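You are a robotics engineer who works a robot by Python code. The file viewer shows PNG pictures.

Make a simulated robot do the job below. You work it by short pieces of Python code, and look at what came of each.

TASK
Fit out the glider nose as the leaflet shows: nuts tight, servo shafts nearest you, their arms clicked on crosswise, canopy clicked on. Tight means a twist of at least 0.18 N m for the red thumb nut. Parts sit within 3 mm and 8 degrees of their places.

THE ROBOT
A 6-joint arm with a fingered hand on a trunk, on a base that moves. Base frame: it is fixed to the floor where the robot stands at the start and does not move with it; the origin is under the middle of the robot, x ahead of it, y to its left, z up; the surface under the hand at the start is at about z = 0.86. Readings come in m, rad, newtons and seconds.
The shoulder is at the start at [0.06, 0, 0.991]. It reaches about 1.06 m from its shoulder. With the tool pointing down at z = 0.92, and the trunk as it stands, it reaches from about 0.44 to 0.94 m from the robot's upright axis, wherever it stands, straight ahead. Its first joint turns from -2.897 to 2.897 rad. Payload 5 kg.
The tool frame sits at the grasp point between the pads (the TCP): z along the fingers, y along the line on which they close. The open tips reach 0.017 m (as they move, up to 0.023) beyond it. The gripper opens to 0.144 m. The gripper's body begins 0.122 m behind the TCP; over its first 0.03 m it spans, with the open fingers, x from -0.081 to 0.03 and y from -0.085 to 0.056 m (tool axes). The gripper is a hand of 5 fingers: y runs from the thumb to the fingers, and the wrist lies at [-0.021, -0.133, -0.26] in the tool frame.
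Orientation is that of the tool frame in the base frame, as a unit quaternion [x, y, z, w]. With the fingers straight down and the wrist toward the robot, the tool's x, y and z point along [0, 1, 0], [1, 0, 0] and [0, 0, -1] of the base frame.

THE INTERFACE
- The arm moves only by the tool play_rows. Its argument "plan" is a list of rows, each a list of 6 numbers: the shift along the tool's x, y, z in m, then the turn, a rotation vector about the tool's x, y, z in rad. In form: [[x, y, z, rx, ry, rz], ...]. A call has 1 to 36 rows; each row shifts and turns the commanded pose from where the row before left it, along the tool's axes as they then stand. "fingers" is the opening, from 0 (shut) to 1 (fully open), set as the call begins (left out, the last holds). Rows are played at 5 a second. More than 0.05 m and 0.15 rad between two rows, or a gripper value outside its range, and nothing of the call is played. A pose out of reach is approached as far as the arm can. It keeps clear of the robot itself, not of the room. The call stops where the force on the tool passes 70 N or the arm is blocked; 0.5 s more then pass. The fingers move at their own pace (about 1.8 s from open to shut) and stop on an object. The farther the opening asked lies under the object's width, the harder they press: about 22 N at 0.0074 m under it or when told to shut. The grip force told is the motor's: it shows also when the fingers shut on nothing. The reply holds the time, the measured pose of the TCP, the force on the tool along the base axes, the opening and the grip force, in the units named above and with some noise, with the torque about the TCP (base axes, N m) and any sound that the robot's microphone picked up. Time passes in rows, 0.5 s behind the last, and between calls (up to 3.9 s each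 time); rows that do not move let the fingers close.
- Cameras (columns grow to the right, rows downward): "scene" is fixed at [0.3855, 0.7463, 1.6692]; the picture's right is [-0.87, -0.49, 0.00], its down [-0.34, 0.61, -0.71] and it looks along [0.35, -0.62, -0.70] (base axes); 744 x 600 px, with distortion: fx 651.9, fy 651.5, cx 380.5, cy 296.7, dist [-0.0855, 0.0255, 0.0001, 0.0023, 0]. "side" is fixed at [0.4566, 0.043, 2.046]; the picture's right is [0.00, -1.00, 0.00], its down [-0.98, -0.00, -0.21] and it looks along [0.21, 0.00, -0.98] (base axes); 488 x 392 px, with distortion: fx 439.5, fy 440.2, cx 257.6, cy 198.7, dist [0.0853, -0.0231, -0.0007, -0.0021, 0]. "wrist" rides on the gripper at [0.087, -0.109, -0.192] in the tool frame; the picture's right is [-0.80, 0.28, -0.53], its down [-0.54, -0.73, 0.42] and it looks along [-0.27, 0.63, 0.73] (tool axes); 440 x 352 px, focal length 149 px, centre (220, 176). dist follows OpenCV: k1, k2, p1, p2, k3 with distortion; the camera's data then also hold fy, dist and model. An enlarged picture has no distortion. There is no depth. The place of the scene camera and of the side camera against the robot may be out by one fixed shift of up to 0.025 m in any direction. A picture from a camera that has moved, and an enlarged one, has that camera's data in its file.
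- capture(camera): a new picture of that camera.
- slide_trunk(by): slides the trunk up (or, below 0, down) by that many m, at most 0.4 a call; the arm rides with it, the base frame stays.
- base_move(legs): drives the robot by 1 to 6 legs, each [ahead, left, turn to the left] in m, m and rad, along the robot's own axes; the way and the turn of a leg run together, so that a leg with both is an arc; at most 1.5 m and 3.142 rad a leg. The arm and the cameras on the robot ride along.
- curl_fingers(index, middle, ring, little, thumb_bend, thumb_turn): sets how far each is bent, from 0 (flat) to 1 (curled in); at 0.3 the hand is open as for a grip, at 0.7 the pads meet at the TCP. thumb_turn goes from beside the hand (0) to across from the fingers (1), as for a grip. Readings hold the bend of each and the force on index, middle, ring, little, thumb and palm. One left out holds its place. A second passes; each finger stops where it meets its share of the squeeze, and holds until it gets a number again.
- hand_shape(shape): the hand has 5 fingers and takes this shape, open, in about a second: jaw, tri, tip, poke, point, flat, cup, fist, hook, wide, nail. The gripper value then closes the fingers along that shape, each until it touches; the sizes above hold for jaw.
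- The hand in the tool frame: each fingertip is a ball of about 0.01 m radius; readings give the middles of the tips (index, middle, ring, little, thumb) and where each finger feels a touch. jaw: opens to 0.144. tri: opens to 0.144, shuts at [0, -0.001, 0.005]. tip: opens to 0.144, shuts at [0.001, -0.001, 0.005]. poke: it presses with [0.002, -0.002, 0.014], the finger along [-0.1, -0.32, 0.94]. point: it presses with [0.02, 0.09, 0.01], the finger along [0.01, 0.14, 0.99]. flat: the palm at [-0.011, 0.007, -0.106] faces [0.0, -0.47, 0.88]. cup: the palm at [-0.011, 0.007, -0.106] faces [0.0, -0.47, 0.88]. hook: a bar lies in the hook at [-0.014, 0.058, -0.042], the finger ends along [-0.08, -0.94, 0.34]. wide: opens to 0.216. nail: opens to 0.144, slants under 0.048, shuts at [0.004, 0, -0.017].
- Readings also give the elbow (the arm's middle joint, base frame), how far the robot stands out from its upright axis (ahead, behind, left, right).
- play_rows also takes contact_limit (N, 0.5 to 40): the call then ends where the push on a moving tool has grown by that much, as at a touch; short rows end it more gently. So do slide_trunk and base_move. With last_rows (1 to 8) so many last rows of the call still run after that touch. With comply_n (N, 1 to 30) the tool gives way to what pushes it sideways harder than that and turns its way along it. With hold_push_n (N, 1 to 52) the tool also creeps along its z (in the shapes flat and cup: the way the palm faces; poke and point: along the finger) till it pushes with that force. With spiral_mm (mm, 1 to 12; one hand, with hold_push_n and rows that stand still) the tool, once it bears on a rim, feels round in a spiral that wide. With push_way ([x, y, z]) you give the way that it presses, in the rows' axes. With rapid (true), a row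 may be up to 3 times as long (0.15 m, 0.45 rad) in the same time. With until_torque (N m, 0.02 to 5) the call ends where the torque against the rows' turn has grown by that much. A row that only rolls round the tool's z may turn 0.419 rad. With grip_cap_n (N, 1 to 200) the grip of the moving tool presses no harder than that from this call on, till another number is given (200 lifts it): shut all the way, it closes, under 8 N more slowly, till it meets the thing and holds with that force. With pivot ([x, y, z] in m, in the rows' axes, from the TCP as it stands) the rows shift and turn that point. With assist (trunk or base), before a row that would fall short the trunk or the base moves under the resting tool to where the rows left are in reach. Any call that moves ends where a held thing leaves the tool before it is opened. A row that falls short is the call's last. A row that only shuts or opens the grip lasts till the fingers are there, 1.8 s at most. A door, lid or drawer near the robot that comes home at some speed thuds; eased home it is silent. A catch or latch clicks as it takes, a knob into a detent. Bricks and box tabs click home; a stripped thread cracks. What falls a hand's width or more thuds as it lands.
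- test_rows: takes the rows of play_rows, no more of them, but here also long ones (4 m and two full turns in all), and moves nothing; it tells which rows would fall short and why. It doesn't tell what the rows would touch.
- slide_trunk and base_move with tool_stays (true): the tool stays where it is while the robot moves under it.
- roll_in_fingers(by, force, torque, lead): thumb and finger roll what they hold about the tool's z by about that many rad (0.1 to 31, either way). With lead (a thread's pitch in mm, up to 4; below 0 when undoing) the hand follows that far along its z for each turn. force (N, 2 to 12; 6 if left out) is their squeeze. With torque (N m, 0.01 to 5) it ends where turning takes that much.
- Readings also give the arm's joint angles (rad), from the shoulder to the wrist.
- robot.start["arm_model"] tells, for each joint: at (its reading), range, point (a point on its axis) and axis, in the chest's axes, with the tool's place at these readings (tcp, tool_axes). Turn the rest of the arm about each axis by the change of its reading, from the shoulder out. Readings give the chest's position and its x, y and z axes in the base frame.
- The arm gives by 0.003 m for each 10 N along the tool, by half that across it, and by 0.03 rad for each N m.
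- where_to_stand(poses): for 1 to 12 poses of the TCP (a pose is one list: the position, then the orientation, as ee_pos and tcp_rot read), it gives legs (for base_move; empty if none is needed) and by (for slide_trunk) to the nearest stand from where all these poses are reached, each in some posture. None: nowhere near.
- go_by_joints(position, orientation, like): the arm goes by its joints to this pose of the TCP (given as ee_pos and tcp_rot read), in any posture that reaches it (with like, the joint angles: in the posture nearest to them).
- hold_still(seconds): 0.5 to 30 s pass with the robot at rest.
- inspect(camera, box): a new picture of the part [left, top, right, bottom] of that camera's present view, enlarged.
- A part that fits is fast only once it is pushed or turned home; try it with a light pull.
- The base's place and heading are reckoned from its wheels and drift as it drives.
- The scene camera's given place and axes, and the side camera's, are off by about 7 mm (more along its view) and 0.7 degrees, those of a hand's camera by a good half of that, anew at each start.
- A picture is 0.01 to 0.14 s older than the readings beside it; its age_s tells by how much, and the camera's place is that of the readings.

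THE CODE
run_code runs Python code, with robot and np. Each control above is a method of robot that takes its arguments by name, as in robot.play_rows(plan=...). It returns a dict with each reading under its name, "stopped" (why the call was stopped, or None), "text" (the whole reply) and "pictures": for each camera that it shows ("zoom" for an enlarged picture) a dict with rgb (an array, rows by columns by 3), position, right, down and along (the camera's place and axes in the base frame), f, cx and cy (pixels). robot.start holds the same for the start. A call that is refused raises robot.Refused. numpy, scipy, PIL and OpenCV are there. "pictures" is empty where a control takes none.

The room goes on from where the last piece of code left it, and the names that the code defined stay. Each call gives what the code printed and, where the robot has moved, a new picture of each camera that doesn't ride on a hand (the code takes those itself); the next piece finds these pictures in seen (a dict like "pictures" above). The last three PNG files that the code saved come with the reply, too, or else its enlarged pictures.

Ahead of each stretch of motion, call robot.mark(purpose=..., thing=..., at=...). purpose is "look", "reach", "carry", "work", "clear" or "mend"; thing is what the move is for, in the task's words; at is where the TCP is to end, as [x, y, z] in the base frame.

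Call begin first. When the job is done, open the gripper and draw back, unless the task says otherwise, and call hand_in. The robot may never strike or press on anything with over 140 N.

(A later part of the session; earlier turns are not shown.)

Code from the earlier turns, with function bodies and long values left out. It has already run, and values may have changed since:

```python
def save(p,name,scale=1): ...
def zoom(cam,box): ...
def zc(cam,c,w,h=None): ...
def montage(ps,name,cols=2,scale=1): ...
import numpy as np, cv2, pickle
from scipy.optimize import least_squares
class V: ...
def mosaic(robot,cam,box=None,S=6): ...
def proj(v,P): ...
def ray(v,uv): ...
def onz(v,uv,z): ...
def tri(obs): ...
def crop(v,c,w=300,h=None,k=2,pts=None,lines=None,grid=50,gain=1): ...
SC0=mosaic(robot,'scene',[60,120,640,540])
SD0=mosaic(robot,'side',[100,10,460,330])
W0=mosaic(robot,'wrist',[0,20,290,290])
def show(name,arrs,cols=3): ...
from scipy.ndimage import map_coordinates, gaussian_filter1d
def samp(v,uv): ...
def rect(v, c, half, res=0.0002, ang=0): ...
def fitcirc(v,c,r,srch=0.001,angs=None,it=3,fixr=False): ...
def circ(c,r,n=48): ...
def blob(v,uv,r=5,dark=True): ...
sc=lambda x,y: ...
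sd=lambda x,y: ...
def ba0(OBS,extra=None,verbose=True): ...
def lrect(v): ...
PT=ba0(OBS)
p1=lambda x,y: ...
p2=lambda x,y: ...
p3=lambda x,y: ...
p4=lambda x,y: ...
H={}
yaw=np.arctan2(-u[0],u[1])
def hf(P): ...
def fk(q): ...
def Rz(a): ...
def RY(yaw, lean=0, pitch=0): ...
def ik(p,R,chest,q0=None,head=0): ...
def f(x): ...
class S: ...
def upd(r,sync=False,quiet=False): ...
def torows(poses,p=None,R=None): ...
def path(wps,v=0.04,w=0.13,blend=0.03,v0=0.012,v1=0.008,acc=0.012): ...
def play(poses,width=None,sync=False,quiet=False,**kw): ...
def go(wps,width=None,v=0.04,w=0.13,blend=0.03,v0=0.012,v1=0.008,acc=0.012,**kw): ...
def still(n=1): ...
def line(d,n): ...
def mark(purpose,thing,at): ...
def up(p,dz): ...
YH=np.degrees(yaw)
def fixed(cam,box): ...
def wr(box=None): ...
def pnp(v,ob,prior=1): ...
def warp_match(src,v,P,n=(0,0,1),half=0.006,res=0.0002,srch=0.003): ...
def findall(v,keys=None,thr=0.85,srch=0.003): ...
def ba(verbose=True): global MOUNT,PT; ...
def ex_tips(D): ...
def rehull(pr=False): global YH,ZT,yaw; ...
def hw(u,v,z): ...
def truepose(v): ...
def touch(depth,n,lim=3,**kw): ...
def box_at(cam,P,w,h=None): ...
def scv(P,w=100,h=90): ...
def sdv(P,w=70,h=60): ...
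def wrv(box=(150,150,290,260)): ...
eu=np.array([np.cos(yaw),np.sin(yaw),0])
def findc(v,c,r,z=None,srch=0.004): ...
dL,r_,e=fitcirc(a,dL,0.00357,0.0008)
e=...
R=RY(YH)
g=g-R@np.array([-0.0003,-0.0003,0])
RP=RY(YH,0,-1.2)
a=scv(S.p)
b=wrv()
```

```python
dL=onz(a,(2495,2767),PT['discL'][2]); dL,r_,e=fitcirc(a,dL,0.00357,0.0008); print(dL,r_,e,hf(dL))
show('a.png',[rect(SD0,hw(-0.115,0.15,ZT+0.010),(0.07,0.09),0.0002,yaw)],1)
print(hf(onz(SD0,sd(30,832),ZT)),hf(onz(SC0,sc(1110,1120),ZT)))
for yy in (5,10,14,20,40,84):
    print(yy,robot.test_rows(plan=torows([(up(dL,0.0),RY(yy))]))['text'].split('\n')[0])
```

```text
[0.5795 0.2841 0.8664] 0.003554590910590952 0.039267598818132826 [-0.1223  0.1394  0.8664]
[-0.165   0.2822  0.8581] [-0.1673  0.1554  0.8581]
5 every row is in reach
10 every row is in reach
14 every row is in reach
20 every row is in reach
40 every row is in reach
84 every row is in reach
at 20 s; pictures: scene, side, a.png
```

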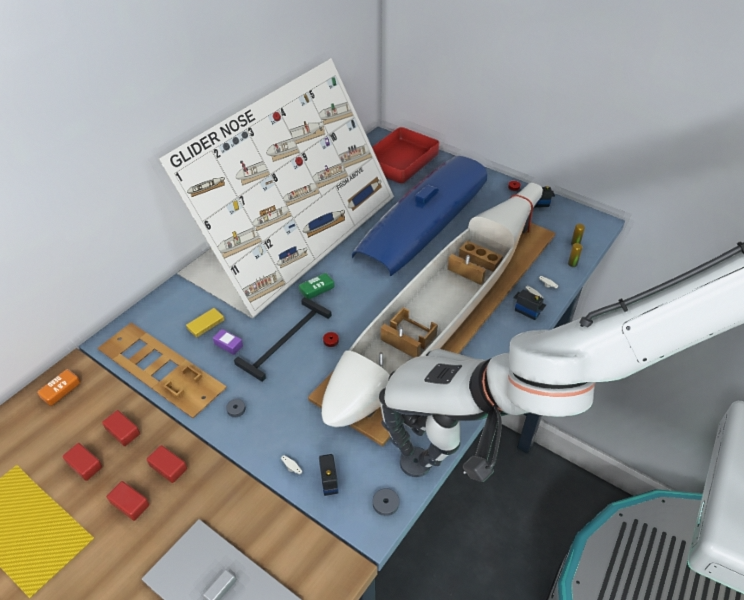

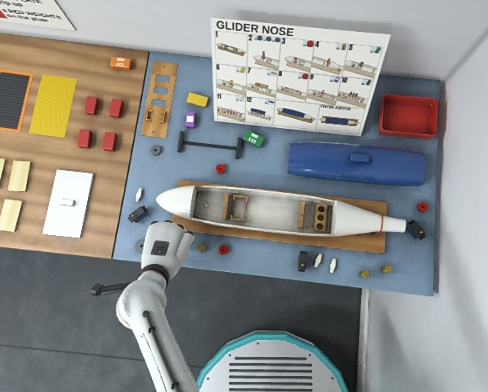

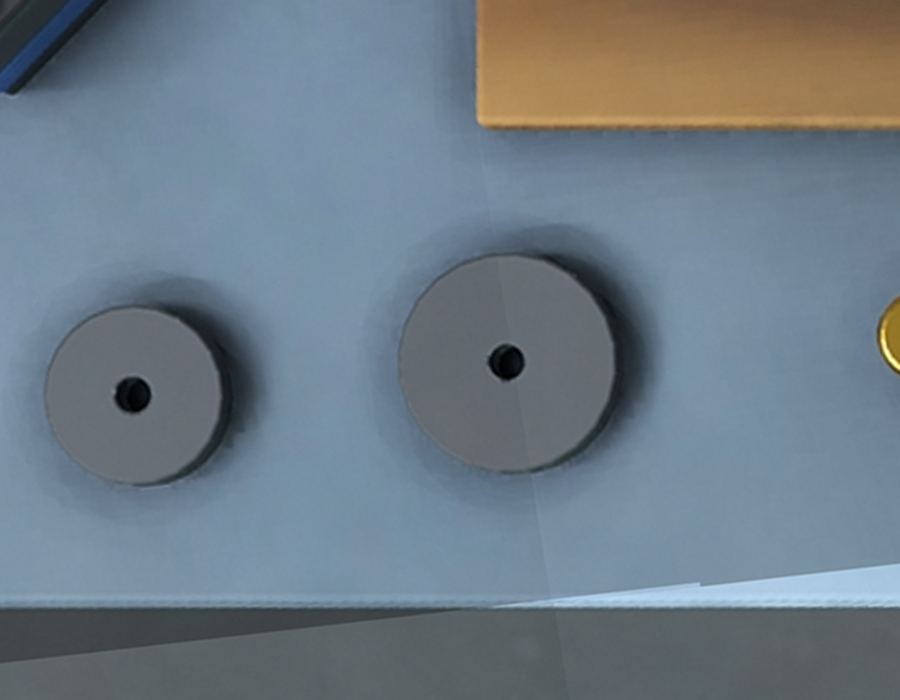

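```python
R=RY(YH+21); S.cR=RP; S.cp=np.array([g[0],g[1],0.8873])
g=dL.copy(); g[2]=ZT; g=g-R@np.array([0.0015,-0.001,0])
q=up(g,0.04)-0.008*eu
mark('mend','large nose weight disc',q)
go([(q,R)],v=0.02,w=0.11,v0=0.012,v1=0.012)
upd(robot.hand_shape(shape='nail'),quiet=True)
mark('reach','large nose weight disc',g)
play([(q,R)]*3+path([(up(g,0.036),),(up(g,0.008),)],v=0.007,v0=0.003,v1=0.004,blend=0.005),width=0.054)
touch(0.014,7); print(S.tips[[0,4]])
a=scv(S.p); b=wrv()
show('a.png',[crop(a,proj(a,S.p),500,k=1.2,gain=1.3),crop(b,proj(b,S.p),400,k=1.5,gain=1.3)],2)
```

```text
t 21.6 p [0.5723 0.2807 0.8996] err mm [-0.6 -3.   1.5] rot [-1. -2. -3.] F [-0.6, 0.2, 0.3] T [-0.02, 0.01, -0.03] w 0.0 g 10.2 ff [0.0, 0.0, 0.1, 0.1, 0.0, 0.0] stop None ["joints allow a turn about the tool's z of: [2.793, 0.0]"]
t 26.5 p [0.5813 0.2817 0.8672] err mm [ 0.5 -1.2  1.1] rot [-2.  1. -4.] F [0.2, 1.0, -0.2] T [-0.01, -0.01, 0.01] w 0.0539 g 0.0 ff [0.0, 0.0, 0.0, 0.0, 0.0, 0.1] stop None ["joints allow a turn about the tool's z of: [3.665, 0.0]"]
t 28.1 p [0.5798 0.2809 0.86  ] err mm [0. 0. 0.] rot [0. 0. 0.] F [0.5, 0.6, 1.5] T [0.0, -0.08, -0.03] w 0.0539 g 0.1 ff [0.9, 0.0, 0.0, 0.0, 0.0, 0.0] stop stopped in row 5: the force on the tool changed by as much as was asked; the commanded pose now lies on the row's line, as far along as the tool got ['touch: [[0.0064, 0.0344, 0.001], -, -, -, -]', "joints allow a turn about the tool's z of: [3.665, 0.0]", "stopped in row 5: the force on the tool changed by as much as was asked; the commanded pose now lies on the row's line, as far along as the tool got"]
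[[ 0.0009  0.0366 -0.0114]
 [ 0.0005 -0.0381 -0.0116]]
at 28 s; pictures: scene, side, a.png
```

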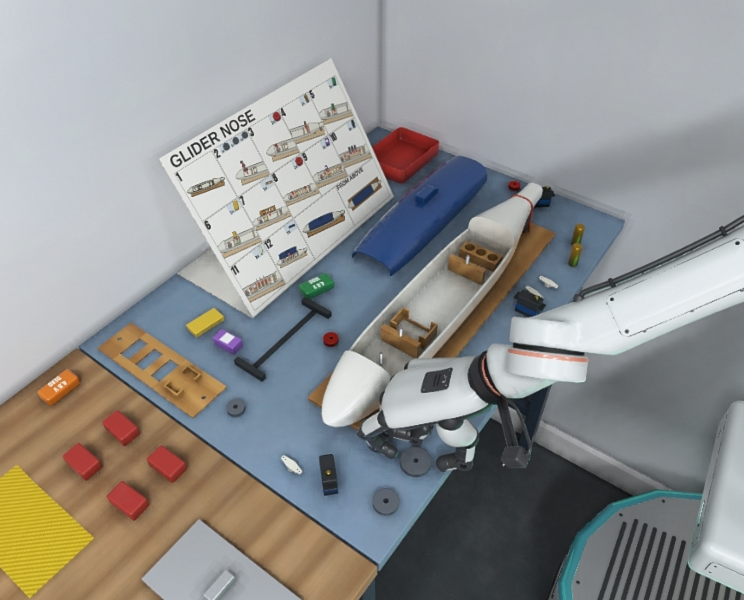

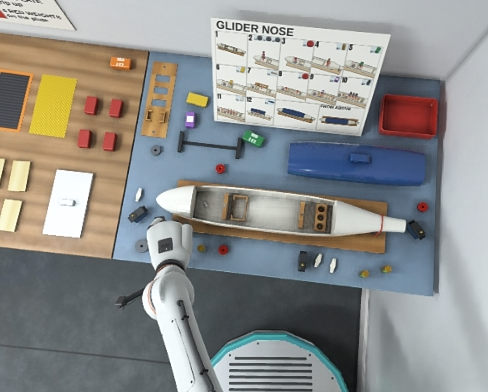

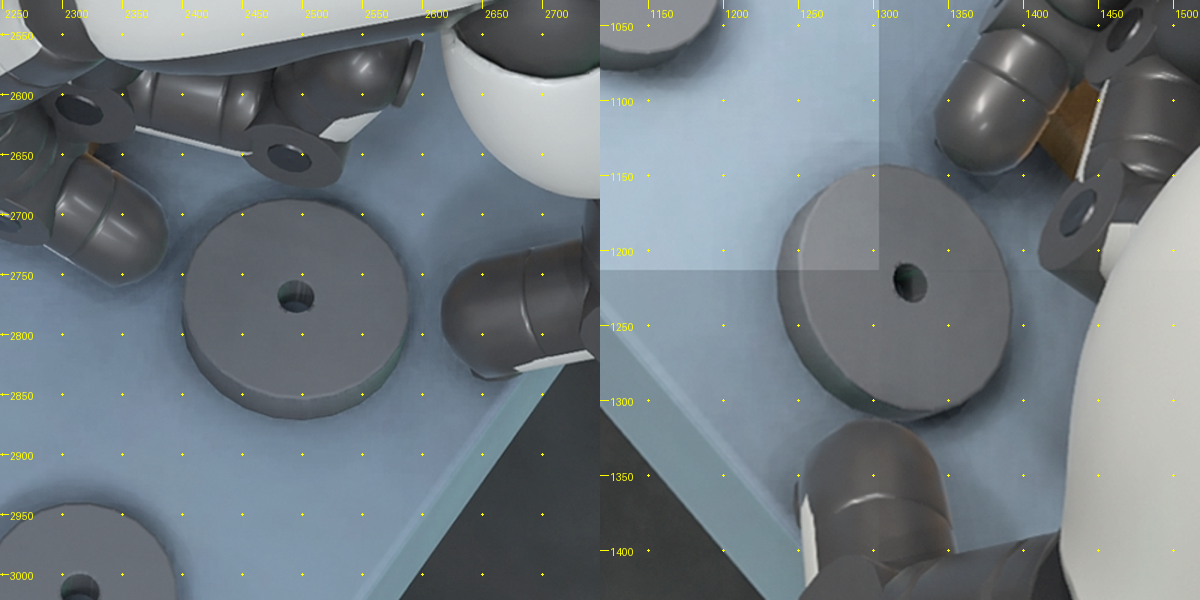

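```python
tp,tR=truepose(b)
c,r_,e=fitcirc(b,onz(b,(1324,1221),0.8664),0.00357,0.001); d=tR.T@(c-tp); print(d,r_,e, tp-S.p)
S.cR=R; S.cp=np.array([g[0],g[1],0.8595])+R@np.array([d[0]-0.002,d[1]+0.0015,0])*0.8
c0=np.array([g[0],g[1],0.8595]); tgt=S.cp.copy(); S.cp=c0
play([(up(tgt,-0.001*i),R) for i in range(0,9)],width=0.0485,contact_limit=3); print(S.tips[[0,4]])
```

```text
[ 0.0023  0.0012 -0.0055] 0.003521889001143696 0.04559391276963864 [-0.0007 -0.0002  0.0009]
t 30.6 p [0.581  0.2812 0.8567] err mm [0. 0. 0.] rot [0. 0. 0.] F [0.3, -0.3, 2.8] T [0.05, -0.08, -0.01] w 0.0491 g 0.0 ff [2.4, 0.0, 0.0, 0.0, 0.0, 0.0] stop stopped in row 9: the force on the tool changed by as much as was asked; the commanded pose now lies on the row's line, as far along as the tool got ['touch: [[0.0073, 0.0287, -0.0037], -, -, -, -]', "joints allow a turn about the tool's z of: [3.665, 0.0]", "stopped in row 9: the force on the tool changed by as much as was asked; the commanded pose now lies on the row's line, as far along as the tool got"]
[[ 0.0022  0.0347 -0.0161]
 [ 0.0012 -0.0366 -0.0171]]
at 31 s; pictures: scene, side
```

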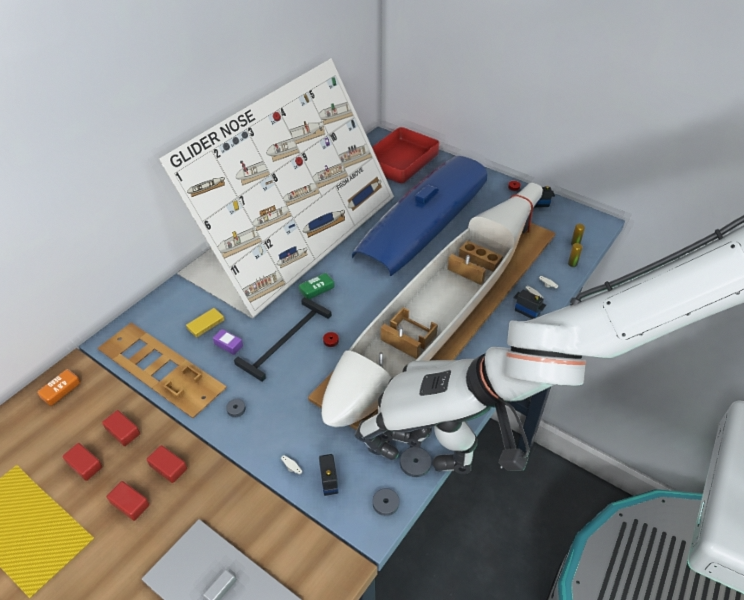

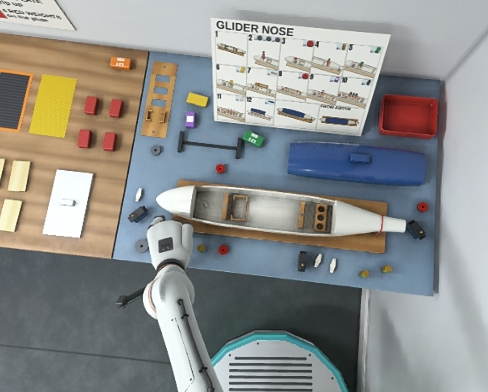

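```python
S.cR=R; S.cp=np.array([tgt[0],tgt[1],0.8558])
play(still(3),width=0,grip_cap_n=7,hold_push_n=3); print(S.tips[[0,4]])
a=scv(S.p); b=wrv()
show('a.png',[crop(a,proj(a,up(S.p,0.01)),400,k=1.5,gain=1.3),crop(b,proj(b,up(S.p,0.01)),300,k=2,gain=1.3)],2)
```

```text
t 32.9 p [0.5821 0.2818 0.8542] err mm [-0.7 -1.8 -1.6] rot [-2.  1. -4.] F [0.1, -2.1, 2.9] T [0.03, 0.04, 0.02] w 0.0357 g 7.0 ff [5.2, 0.1, 0.0, 0.1, 5.4, 0.1] stop None ['mean force: [-0.18, -0.44, 3.3]', 'touch: [[0.0033, 0.0203, -0.0137], -, -, -, [-0.0006, -0.021, -0.0118]]', "joints allow a turn about the tool's z of: [3.665, 0.0]"]
[[ 0.0032  0.0268 -0.0177]
 [ 0.0033 -0.0301 -0.0179]]
at 33 s; pictures: scene, side, a.png
```

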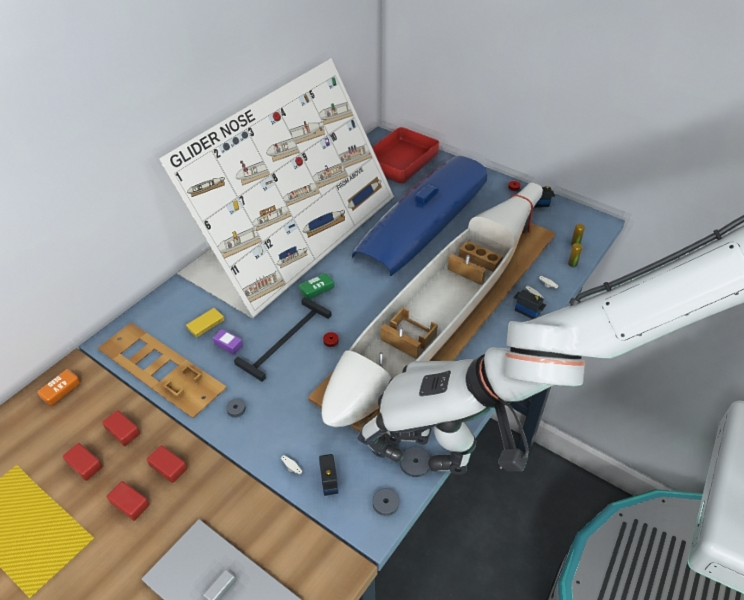

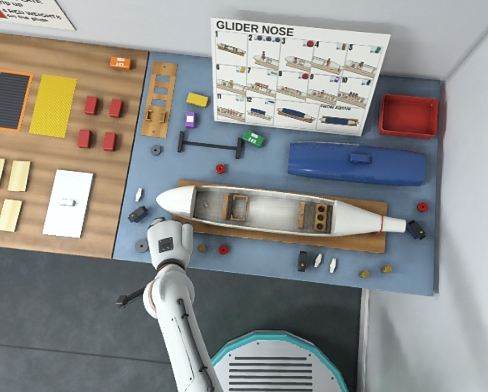

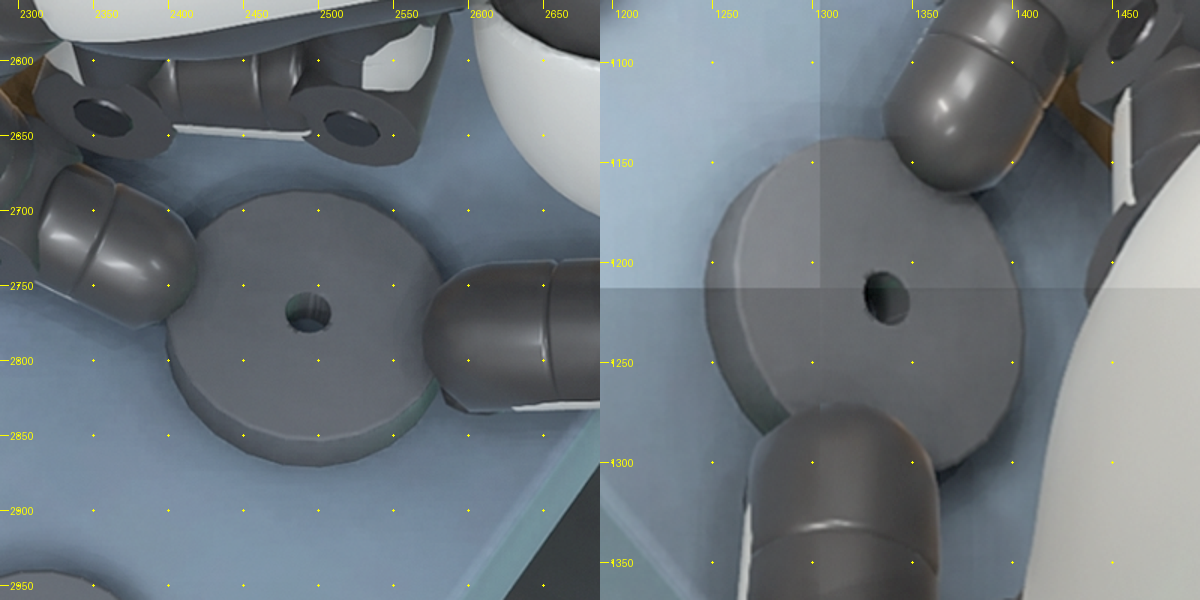

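```python
S.cp=np.array([tgt[0],tgt[1],0.8535])
mark('carry','large nose weight disc',up(H['stud0'],0.0))
play([(up(S.cp,z),R) for z in (0.002,0.005,0.010,0.018,0.026)]); print(S.tips[[0,4]])
a=scv(S.p); b=wrv()
show('a.png',[crop(a,proj(a,up(S.p,0.01)),400,k=1.5,gain=1.3),crop(b,proj(b,up(S.p,0.01)),300,k=2,gain=1.3)],2)
```

```text
t 34.3 p [0.5813 0.2825 0.8781] err mm [-1.5 -1.1 -1.4] rot [-2.  1. -4.] F [-0.2, 0.8, -0.1] T [0.0, 0.02, -0.01] w 0.0345 g 6.6 ff [3.6, 0.1, 0.0, 0.0, 3.5, 0.0] stop None ['touch: [[-0.0028, 0.0209, -0.007], -, -, -, [-0.0019, -0.0217, -0.0071]]', "joints allow a turn about the tool's z of: [3.665, 0.0]"]
[[ 0.0025  0.0276 -0.0155]
 [ 0.0034 -0.0295 -0.0176]]
at 34 s; pictures: scene, side, a.png
```

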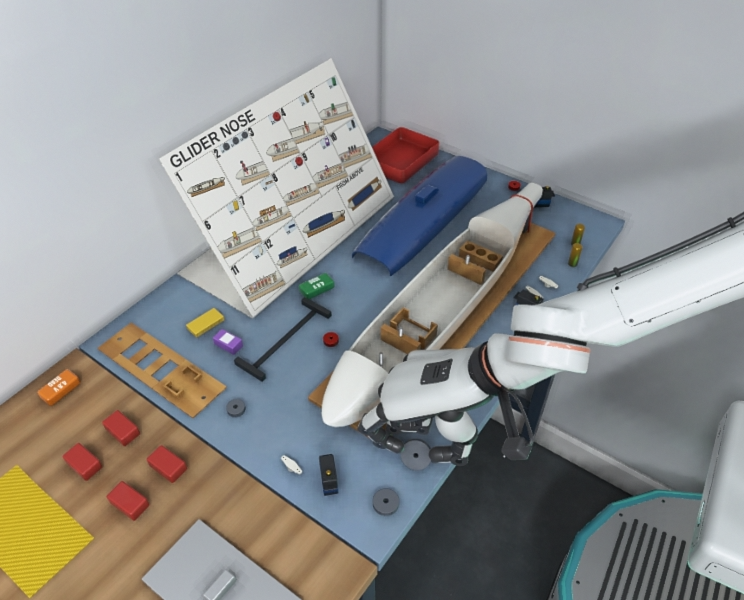

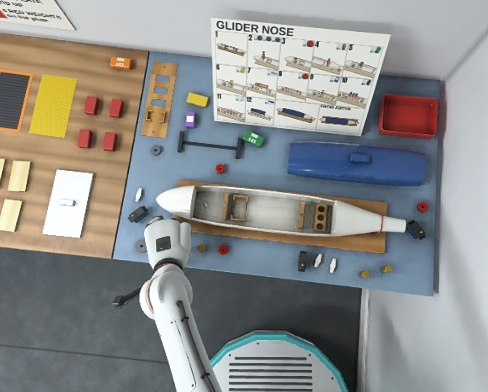

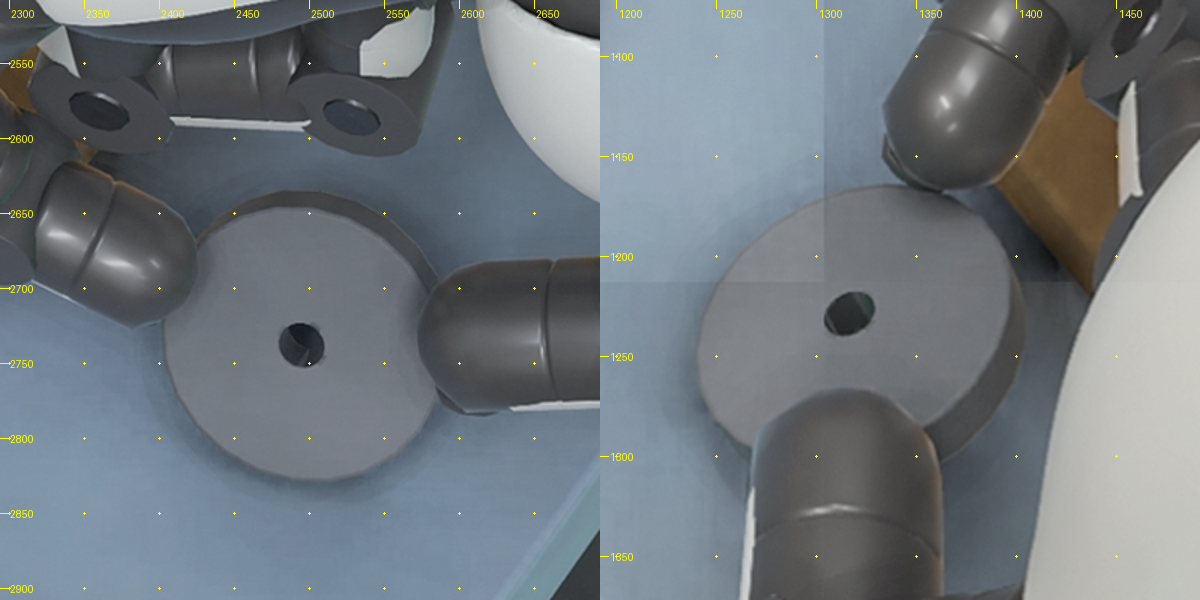

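```python
mark('mend','large nose weight disc',[S.cp[0],S.cp[1],0.856])
play(line([0,0,-0.0245],8),contact_limit=4); print(S.tips[[0,4]])
a=scv(S.p); b=wrv()
show('a.png',[crop(a,proj(a,up(S.p,0.01)),400,k=1.5,gain=1.3),crop(b,proj(b,up(S.p,0.01)),300,k=2,gain=1.3)],2)
```

```text
t 36.5 p [0.582  0.2818 0.8592] err mm [0. 0. 0.] rot [0. 0. 0.] F [0.0, -0.2, 0.2] T [-0.01, 0.01, 0.01] w 0.0325 g 7.6 ff [6.2, 0.0, 0.1, 0.1, 5.6, 0.1] stop stopped in row 8: the force on the tool changed by as much as was asked; the commanded pose now lies on the row's line, as far along as the tool got ['touch: [[-0.0019, 0.0192, -0.0076], -, -, -, [-0.0021, -0.0208, -0.0073]]', "joints allow a turn about the tool's z of: [3.665, 0.0]", "stopped in row 8: the force on the tool changed by as much as was asked; the commanded pose now lies on the row's line, as far along as the tool got"]
[[ 0.003   0.0259 -0.0164]
 [ 0.0042 -0.0284 -0.0164]]
at 36 s; pictures: scene, side, a.png
```

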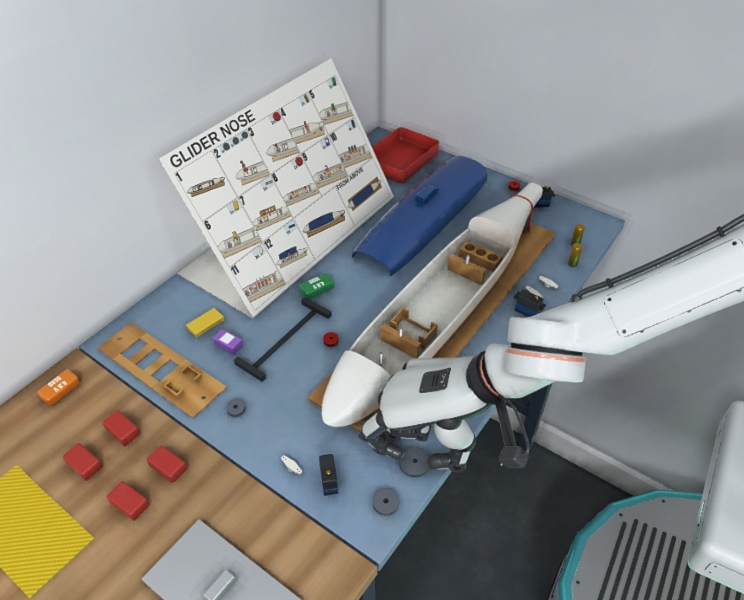

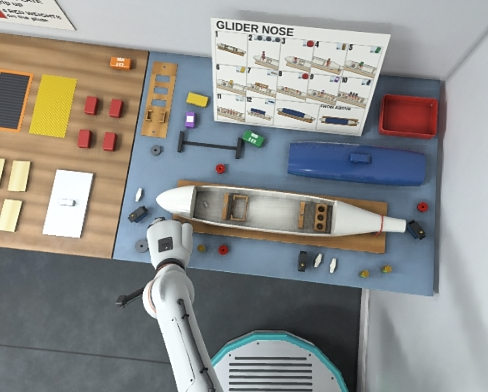

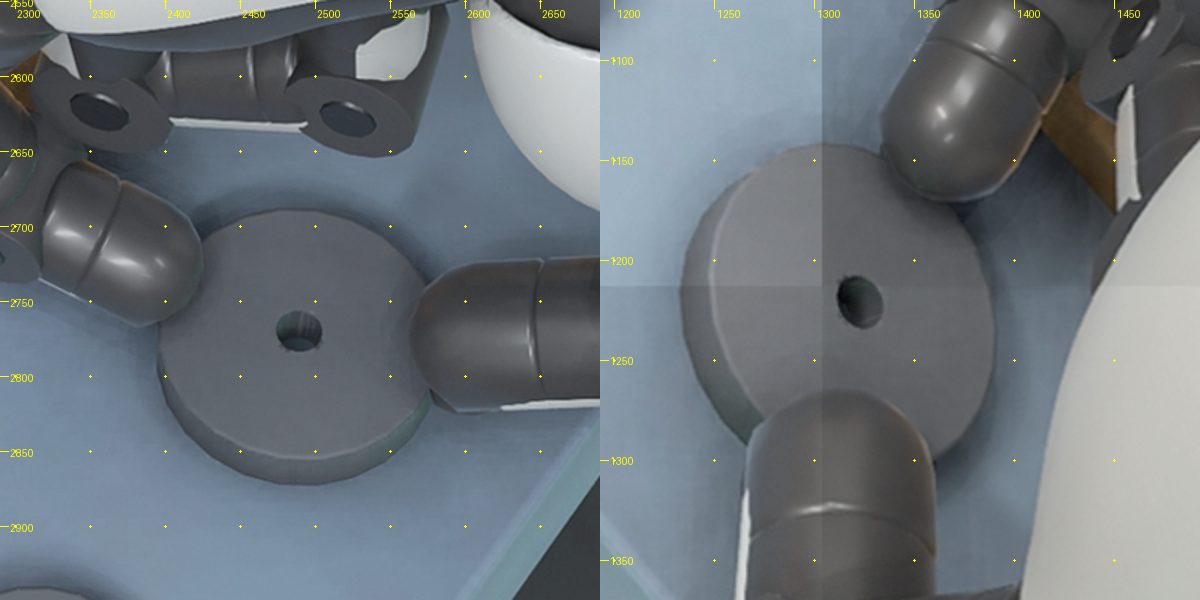

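```python
dL=onz(a,(2489,2770),0.8664); dL,r_,e=fitcirc(a,dL,0.00357,0.001); print(dL,r_,e,fitcirc(a,dL,0.0215,0.001,np.radians(np.r_[50:130:5,250:310:5])))
tp,tR=truepose(b)
c,r_,e=fitcirc(b,onz(b,(1322,1220),0.8664),0.00357,0.001); d=tR.T@(c-tp); print(c,d,r_,e, tp-S.p)
S.cR=R; S.cp=np.array([tgt[0],tgt[1],0.8585])
sh=R@np.array([d[0]+0.0033,d[1]+0.001,0]); print(sh)
mark('mend','large nose weight disc',S.cp+sh)
t2=S.cp+sh
play(still(2)+[(S.cp+sh*0.5,R),(t2,R)]+[(up(t2,-0.0012*i),R) for i in range(1,7)],width=0.0475,contact_limit=3); print(S.tips[[0,4]])
b=wrv(); tp,tR=truepose(b); c,r_,e=fitcirc(b,c,0.00357,0.002); print(tR.T@(c-tp),r_,e)
```

```text
[0.5803 0.2852 0.8664] 0.0035797080636012146 0.038994777948530235 (array([0.5803, 0.2855, 0.8664]), np.float64(0.021629276438056965), np.float64(0.05926030341179764))
[0.5794 0.2854 0.8664] [ 0.0039 -0.0004 -0.0078] 0.003520548982249211 0.049813553440416436 [-0.0013 -0.0001 -0.0006]
[-0.0012  0.0071  0.    ]
t 39.5 p [0.5804 0.2894 0.8538] err mm [-1.2 -1.3  2.5] rot [ 0.  0. -4.] F [0.7, -1.0, 1.6] T [0.05, -0.06, -0.02] w 0.0453 g 0.1 ff [2.3, 0.0, 0.0, 0.0, 0.1, 0.0] stop None ['touch: [[0.0071, 0.029, -0.0054], -, -, -, -]', "joints allow a turn about the tool's z of: [3.665, 0.0]"]
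[[ 0.0021  0.0338 -0.0176]
 [ 0.0032 -0.0349 -0.0165]]
[-0.0036 -0.001  -0.0134] 0.0035181078414732573 0.004788766511947849
at 39 s; pictures: scene, side, 327_zoom.png, 328_zoom.png, 329_zoom.png
```

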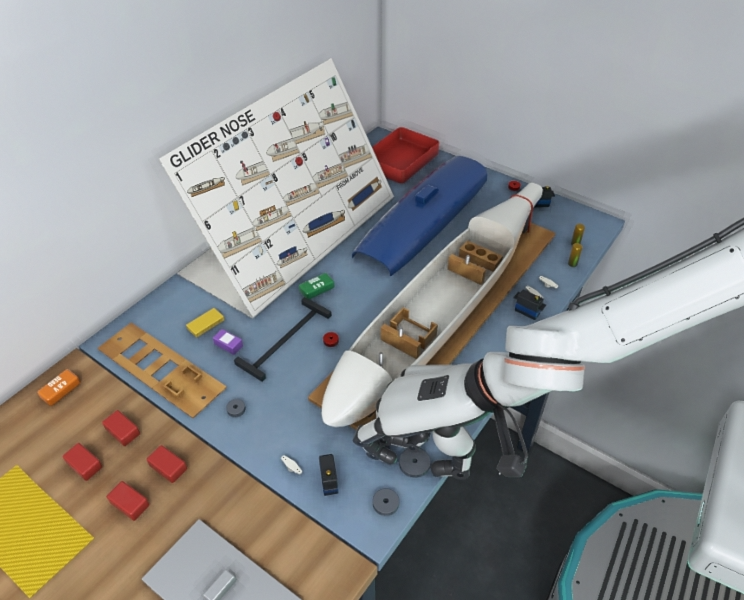

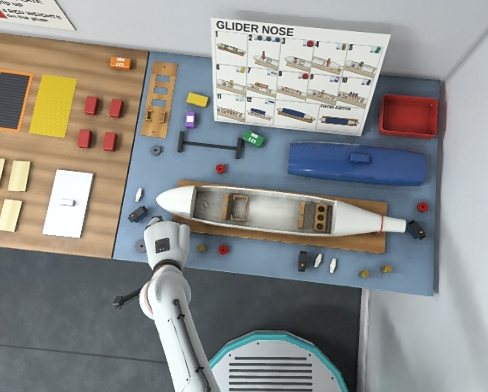

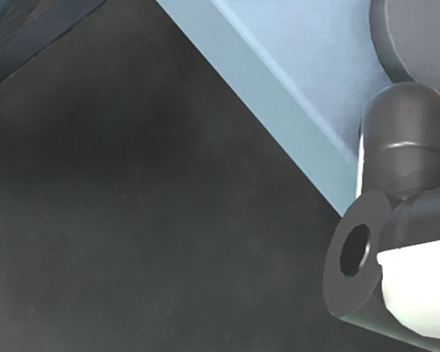

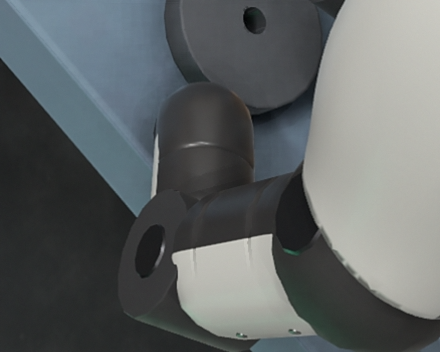

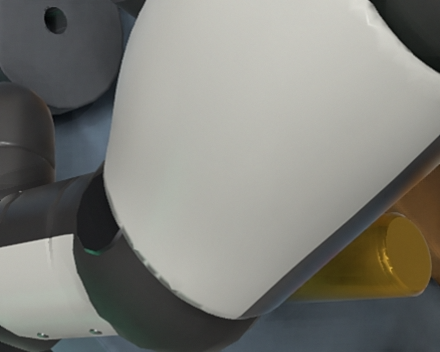

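```python
def look(dz=0.01,w=400,name='a.png',extra=None):
    global a,b
    c=up(S.p,dz); a=scv(c); b=wrv()
    show(name,[crop(a,proj(a,c),w,k=500/w,gain=1.3),crop(b,proj(b,c),int(w*0.75),k=500/int(w*0.75),gain=1.3)],2)
S.cp[2]=0.8525
play(still(2),width=0,grip_cap_n=8,hold_push_n=3); print(S.tips[[0,4]])
mark('carry','large nose weight disc',up(H['stud0'],0.0))
play([(up(S.cp,z),R) for z in (0.002,0.005,0.010,0.018,0.026)]); print(S.tips[[0,4]])
look()
```

```text
t 41.3 p [0.5802 0.2895 0.8542] err mm [-1.4 -1.2  1.7] rot [-2.  1. -4.] F [-0.8, 0.2, 4.0] T [0.0, 0.02, -0.02] w 0.036 g 7.6 ff [5.8, 0.0, 0.0, 0.0, 6.4, 0.0] stop None ['mean force: [-0.89, 0.43, 3.01]', 'touch: [[0.0033, 0.0196, -0.0139], -, -, -, [0.0001, -0.0207, -0.0127]]', "joints allow a turn about the tool's z of: [3.665, 0.0]"]
[[ 0.0031  0.0268 -0.0171]
 [ 0.0034 -0.0283 -0.0181]]
t 42.6 p [0.5795 0.2896 0.8774] err mm [-2.1 -1.1 -1.1] rot [-2.  1. -4.] F [0.5, -0.4, -1.0] T [-0.02, -0.03, -0.01] w 0.0352 g 8.1 ff [5.0, 0.1, 0.1, 0.1, 5.0, 0.1] stop None ['touch: [[-0.0016, 0.021, -0.0079], -, -, -, [-0.0021, -0.0201, -0.0064]]', "joints allow a turn about the tool's z of: [2.793, 0.0]"]
[[ 0.0031  0.0268 -0.0171]
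 [ 0.0027 -0.0282 -0.0187]]
at 43 s; pictures: scene, side, a.png
```

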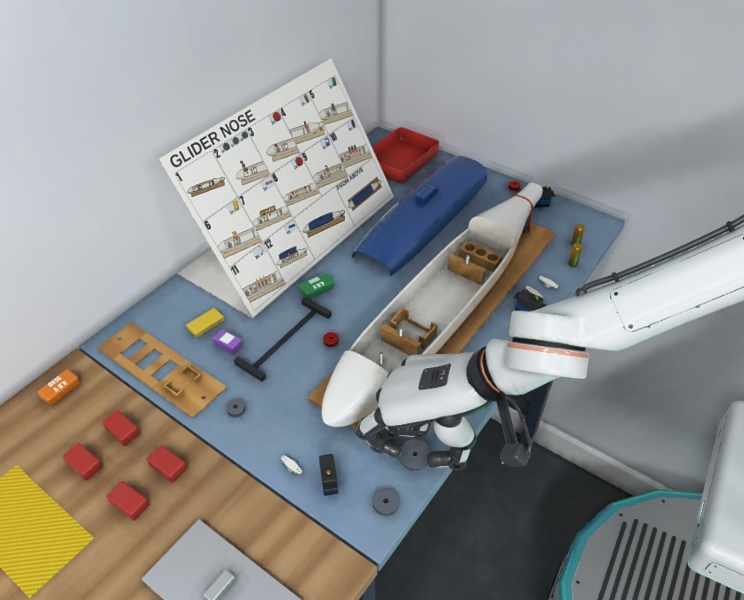

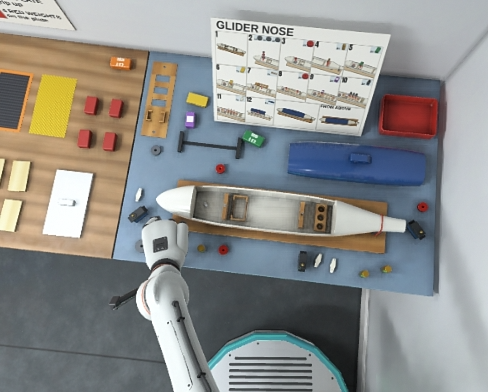

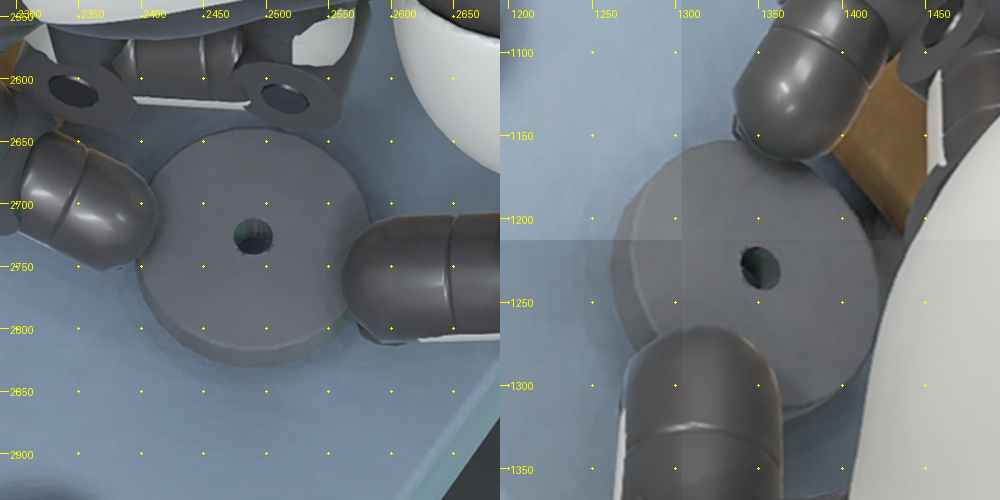

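```python
def basis(n):
    n=np.array(n,float)/np.linalg.norm(n); e1=np.cross([0,1,0.],n); e1/=np.linalg.norm(e1); return e1,np.cross(n,e1),n
def ring(c,n,r,th,dz=0):
    e1,e2,n=basis(n); return c+dz*n+np.multiply.outer(r*np.cos(th),e1)+np.multiply.outer(r*np.sin(th),e2)
def fitrings(views,c,n,rings,srch=(5,3,2),pr=False,fixn=False):
    # rings: (radius, dz, silhouette_only)
    x=np.r_[c,n[0]/n[2],n[1]/n[2]]; th=np.linspace(0,2*np.pi,90,endpoint=False)
    for sr in srch:
        E=[]
        for v in views:
            for r,dz,sil in rings:
                nn=[x[3],x[4],1]; t=th
                if sil:
                    out=ring(np.zeros(3),nn,1,th); t=th[out@(v.pos-x[:3])/np.linalg.norm((v.pos-x[:3])[:2])>0.2]
                p=proj(v,ring(x[:3],nn,r,t,dz)); p2=proj(v,ring(x[:3],nn,r,t+0.01,dz)); T=p2-p; T/=np.linalg.norm(T,axis=1,keepdims=True); N=np.stack([T[:,1],-T[:,0]],1)
                s=np.arange(-sr-1.5,sr+1.51,0.25); I=gaussian_filter1d(samp(v,p[:,None]+N[:,None]*s[None,:,None]),2.5,axis=1)
                g=np.linalg.norm(np.gradient(I,axis=1),axis=2); j=g[:,6:-6].argmax(1)+6; gm=g[np.arange(len(t)),j]
                ok=(gm>0.5)&(j>6)&(j<len(s)-7)
                E.append((v,r,dz,t[ok],(p+N*s[j][:,None])[ok],N[ok]))
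        def f(y):
            res=np.concatenate([((proj(v,ring(y[:3],[y[3],y[4],1],r,t,dz))-q)*N).sum(1) for v,r,dz,t,q,N in E])
            return np.r_[res,(y[3:]-[n[0]/n[2],n[1]/n[2]])*(1e3 if fixn else 0.1)]
        o=least_squares(f,x,loss='cauchy',f_scale=0.6,x_scale=[1e-3]*3+[0.05]*2); x=o.x
    return x[:3],basis([x[3],x[4],1])[2],float(np.mean(np.abs(o.fun)<0.7))
def drawrings(v,c,n,rings,w,k):
    th=np.linspace(0,2*np.pi,40)
    return crop(v,proj(v,c),w,k=k,gain=1.3,lines=[proj(v,ring(c,n,r,th,dz)) for r,dz,_ in rings])
RL=[(0.0215,0,False),(0.00355,0,False),(0.0215,-0.008,True)]
c0=tri([(a,(2490,2726)),(b,(1351,1230))]); print(c0)
c,n,q=fitrings([a,b],c0[0],[0,0,1.],RL,(8,5,3,2)); tp,tR=truepose(b); print(c,n,q,tR.T@(c-tp),tR.T@n)
show('a.png',[drawrings(a,c,n,RL,250,2),drawrings(b,c,n,RL,200,2.5)],2)
```

```text
(array([0.5808, 0.2854, 0.8845]), [array([-0.1,  1.6]), array([1.4, 0.2])])
[0.581  0.2853 0.8844] [-0.0148  0.15    0.9886] 0.49411764705882355 [-0.0049  0.0017 -0.0083] [ 0.149   0.0219 -0.9886]
at 43 s; pictures: a.png
```

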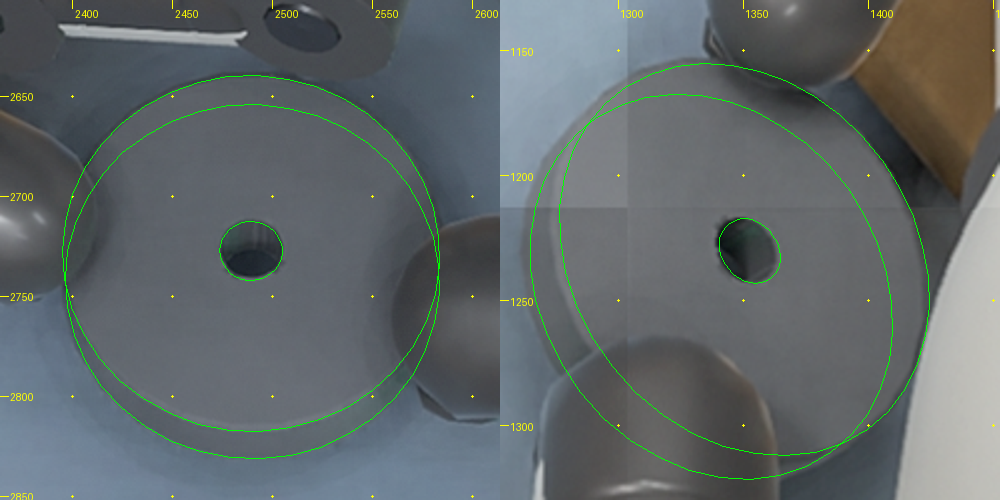

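```python
def fitbest(views,c0,rings,tilts=(-0.2,0,0.2),srch=(6,4,2)):
    best=None
    for i in tilts:
        for j in tilts:
            o=fitrings(views,c0,[i,j,1.],rings,srch)
            if best is None or o[2]>best[2]: best=o
    return best
for vs in ([a],[b],[a,b]):
    c,n,q=fitbest(vs,c0[0],RL); print(c,n,q,tR.T@(c-tp),tR.T@n)
show('a.png',[drawrings(a,c,n,RL,250,2),drawrings(b,c,n,RL,200,2.5),crop(a,proj(a,c),250,k=2,gain=1.5,grid=0),crop(b,proj(b,c),200,k=2.5,gain=1.5,grid=0)],2)
```

```text
[0.5792 0.2895 0.8924] [-0.0053  0.0921  0.9957] 0.8516483516483516 [-0.0004  0.001  -0.0163] [ 0.0905  0.0166 -0.9958]
[0.5776 0.2873 0.8887] [-0.0019  0.138   0.9904] 0.8388888888888889 [-0.0022 -0.0011 -0.0126] [ 0.1342  0.0314 -0.9905]
[0.5808 0.2857 0.8848] [0.1064 0.0219 0.9941] 0.6008064516129032 [-0.0046  0.0016 -0.0087] [-0.0053  0.1073 -0.9942]
at 43 s; pictures: a.png
```

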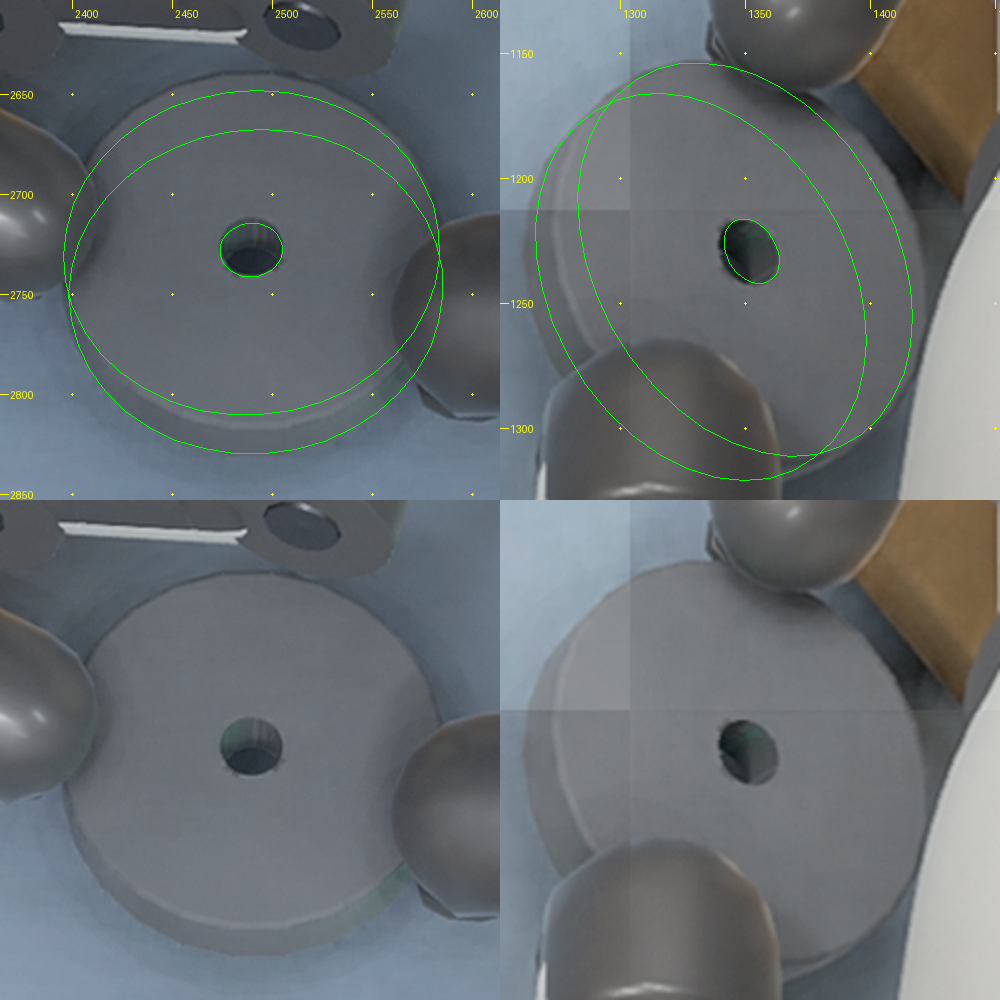

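```python
def fitcyl(views,c,r,z0,z1,sr=4):
    x=np.r_[c[:2],r]
    for it in range(3):
        E=[]
        for v,za,zb in views:
            d=x[:2]-v.pos[:2]; d/=np.linalg.norm(d); t=np.array([-d[1],d[0],0])
            for sg in (-1,1):
                zs=np.linspace(za,zb,12); P=np.array([[x[0],x[1],z] for z in zs])+sg*x[2]*t
                p=proj(v,P); T=p[-1]-p[0]; T/=np.linalg.norm(T); N=np.array([T[1],-T[0]])
                s=np.arange(-sr,sr+.01,0.25); I=gaussian_filter1d(samp(v,p[:,None]+N*s[None,:,None]).mean(0),2,axis=0)
                g=np.linalg.norm(np.gradient(I,axis=0),axis=1); E.append((v,sg,t,zs.mean(),p.mean(0)+N*s[g.argmax()],N))
        f=lambda y:np.r_[[(proj(v,np.r_[y[:2],z]+sg*y[2]*t)-q)@N for v,sg,t,z,q,N in E],(y[2]-r)*1000]
        o=least_squares(f,x,loss='soft_l1',f_scale=0.5,x_scale=1e-3); x=o.x; sr=2.5
    return x,o.fun.round(1)
print(H['stud0'],fitcyl([(SC0,0.91,0.926),(W0,0.90,0.926)],H['stud0'],0.003,0,0))
print(H['stud1'],fitcyl([(SC0,0.925,0.935),(W0,0.925,0.935)],H['stud1'],0.003,0,0))
print(fitcirc(SD0,H['stud0'],0.0024,0.0008))
c,n,q=fitbest([b],c0[0],RL); ct=tR.T@(c-tp); nt=tR.T@n; bot=ct-0.008*nt
RH=RY(YH,7); print(RH@nt,bot)
hov=up(H['stud0'],0.009)-RH@bot; print(hov)
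mark('carry','large nose weight disc',hov)
go([(up(S.cp,0.095),RY(YH+14,2)),(up(hov,0.05),RH),(hov,)],v=0.025,w=0.08,blend=0.025,v0=0.008,v1=0.004,acc=0.006)
look(0.005)
```

```text
[0.6916 0.1838 0.9303] (array([0.6916, 0.1838, 0.003 ]), array([ 0.1, -0.1, -0.1,  0.1, -0. ]))
[0.6859 0.1322 0.9383] (array([0.6865, 0.1326, 0.0024]), array([-0.5,  0.5,  1.2, -1.2, -0.6]))
(array([0.6912, 0.1834, 0.9303]), np.float64(0.002825532333762595), np.float64(0.10273734814347918))
[0.0326 0.009  0.9994] [-0.0033 -0.0014 -0.0047]
[0.6934 0.1875 0.935 ]
t 46.4 p [0.6914 0.1854 0.9351] err mm [-2.  -2.1  0.1] rot [ 1.  2. -1.] F [0.5, 0.2, 0.1] T [0.03, -0.02, 0.02] w 0.0337 g 7.8 ff [7.1, 0.1, 0.0, 0.0, 7.0, 0.0] stop None ['touch: [[-0.0038, 0.02, -0.0077], -, -, -, [-0.0033, -0.0219, -0.0069]]', "joints allow a turn about the tool's z of: [1.92, -0.175]"]
at 46 s; pictures: scene, side, a.png
```

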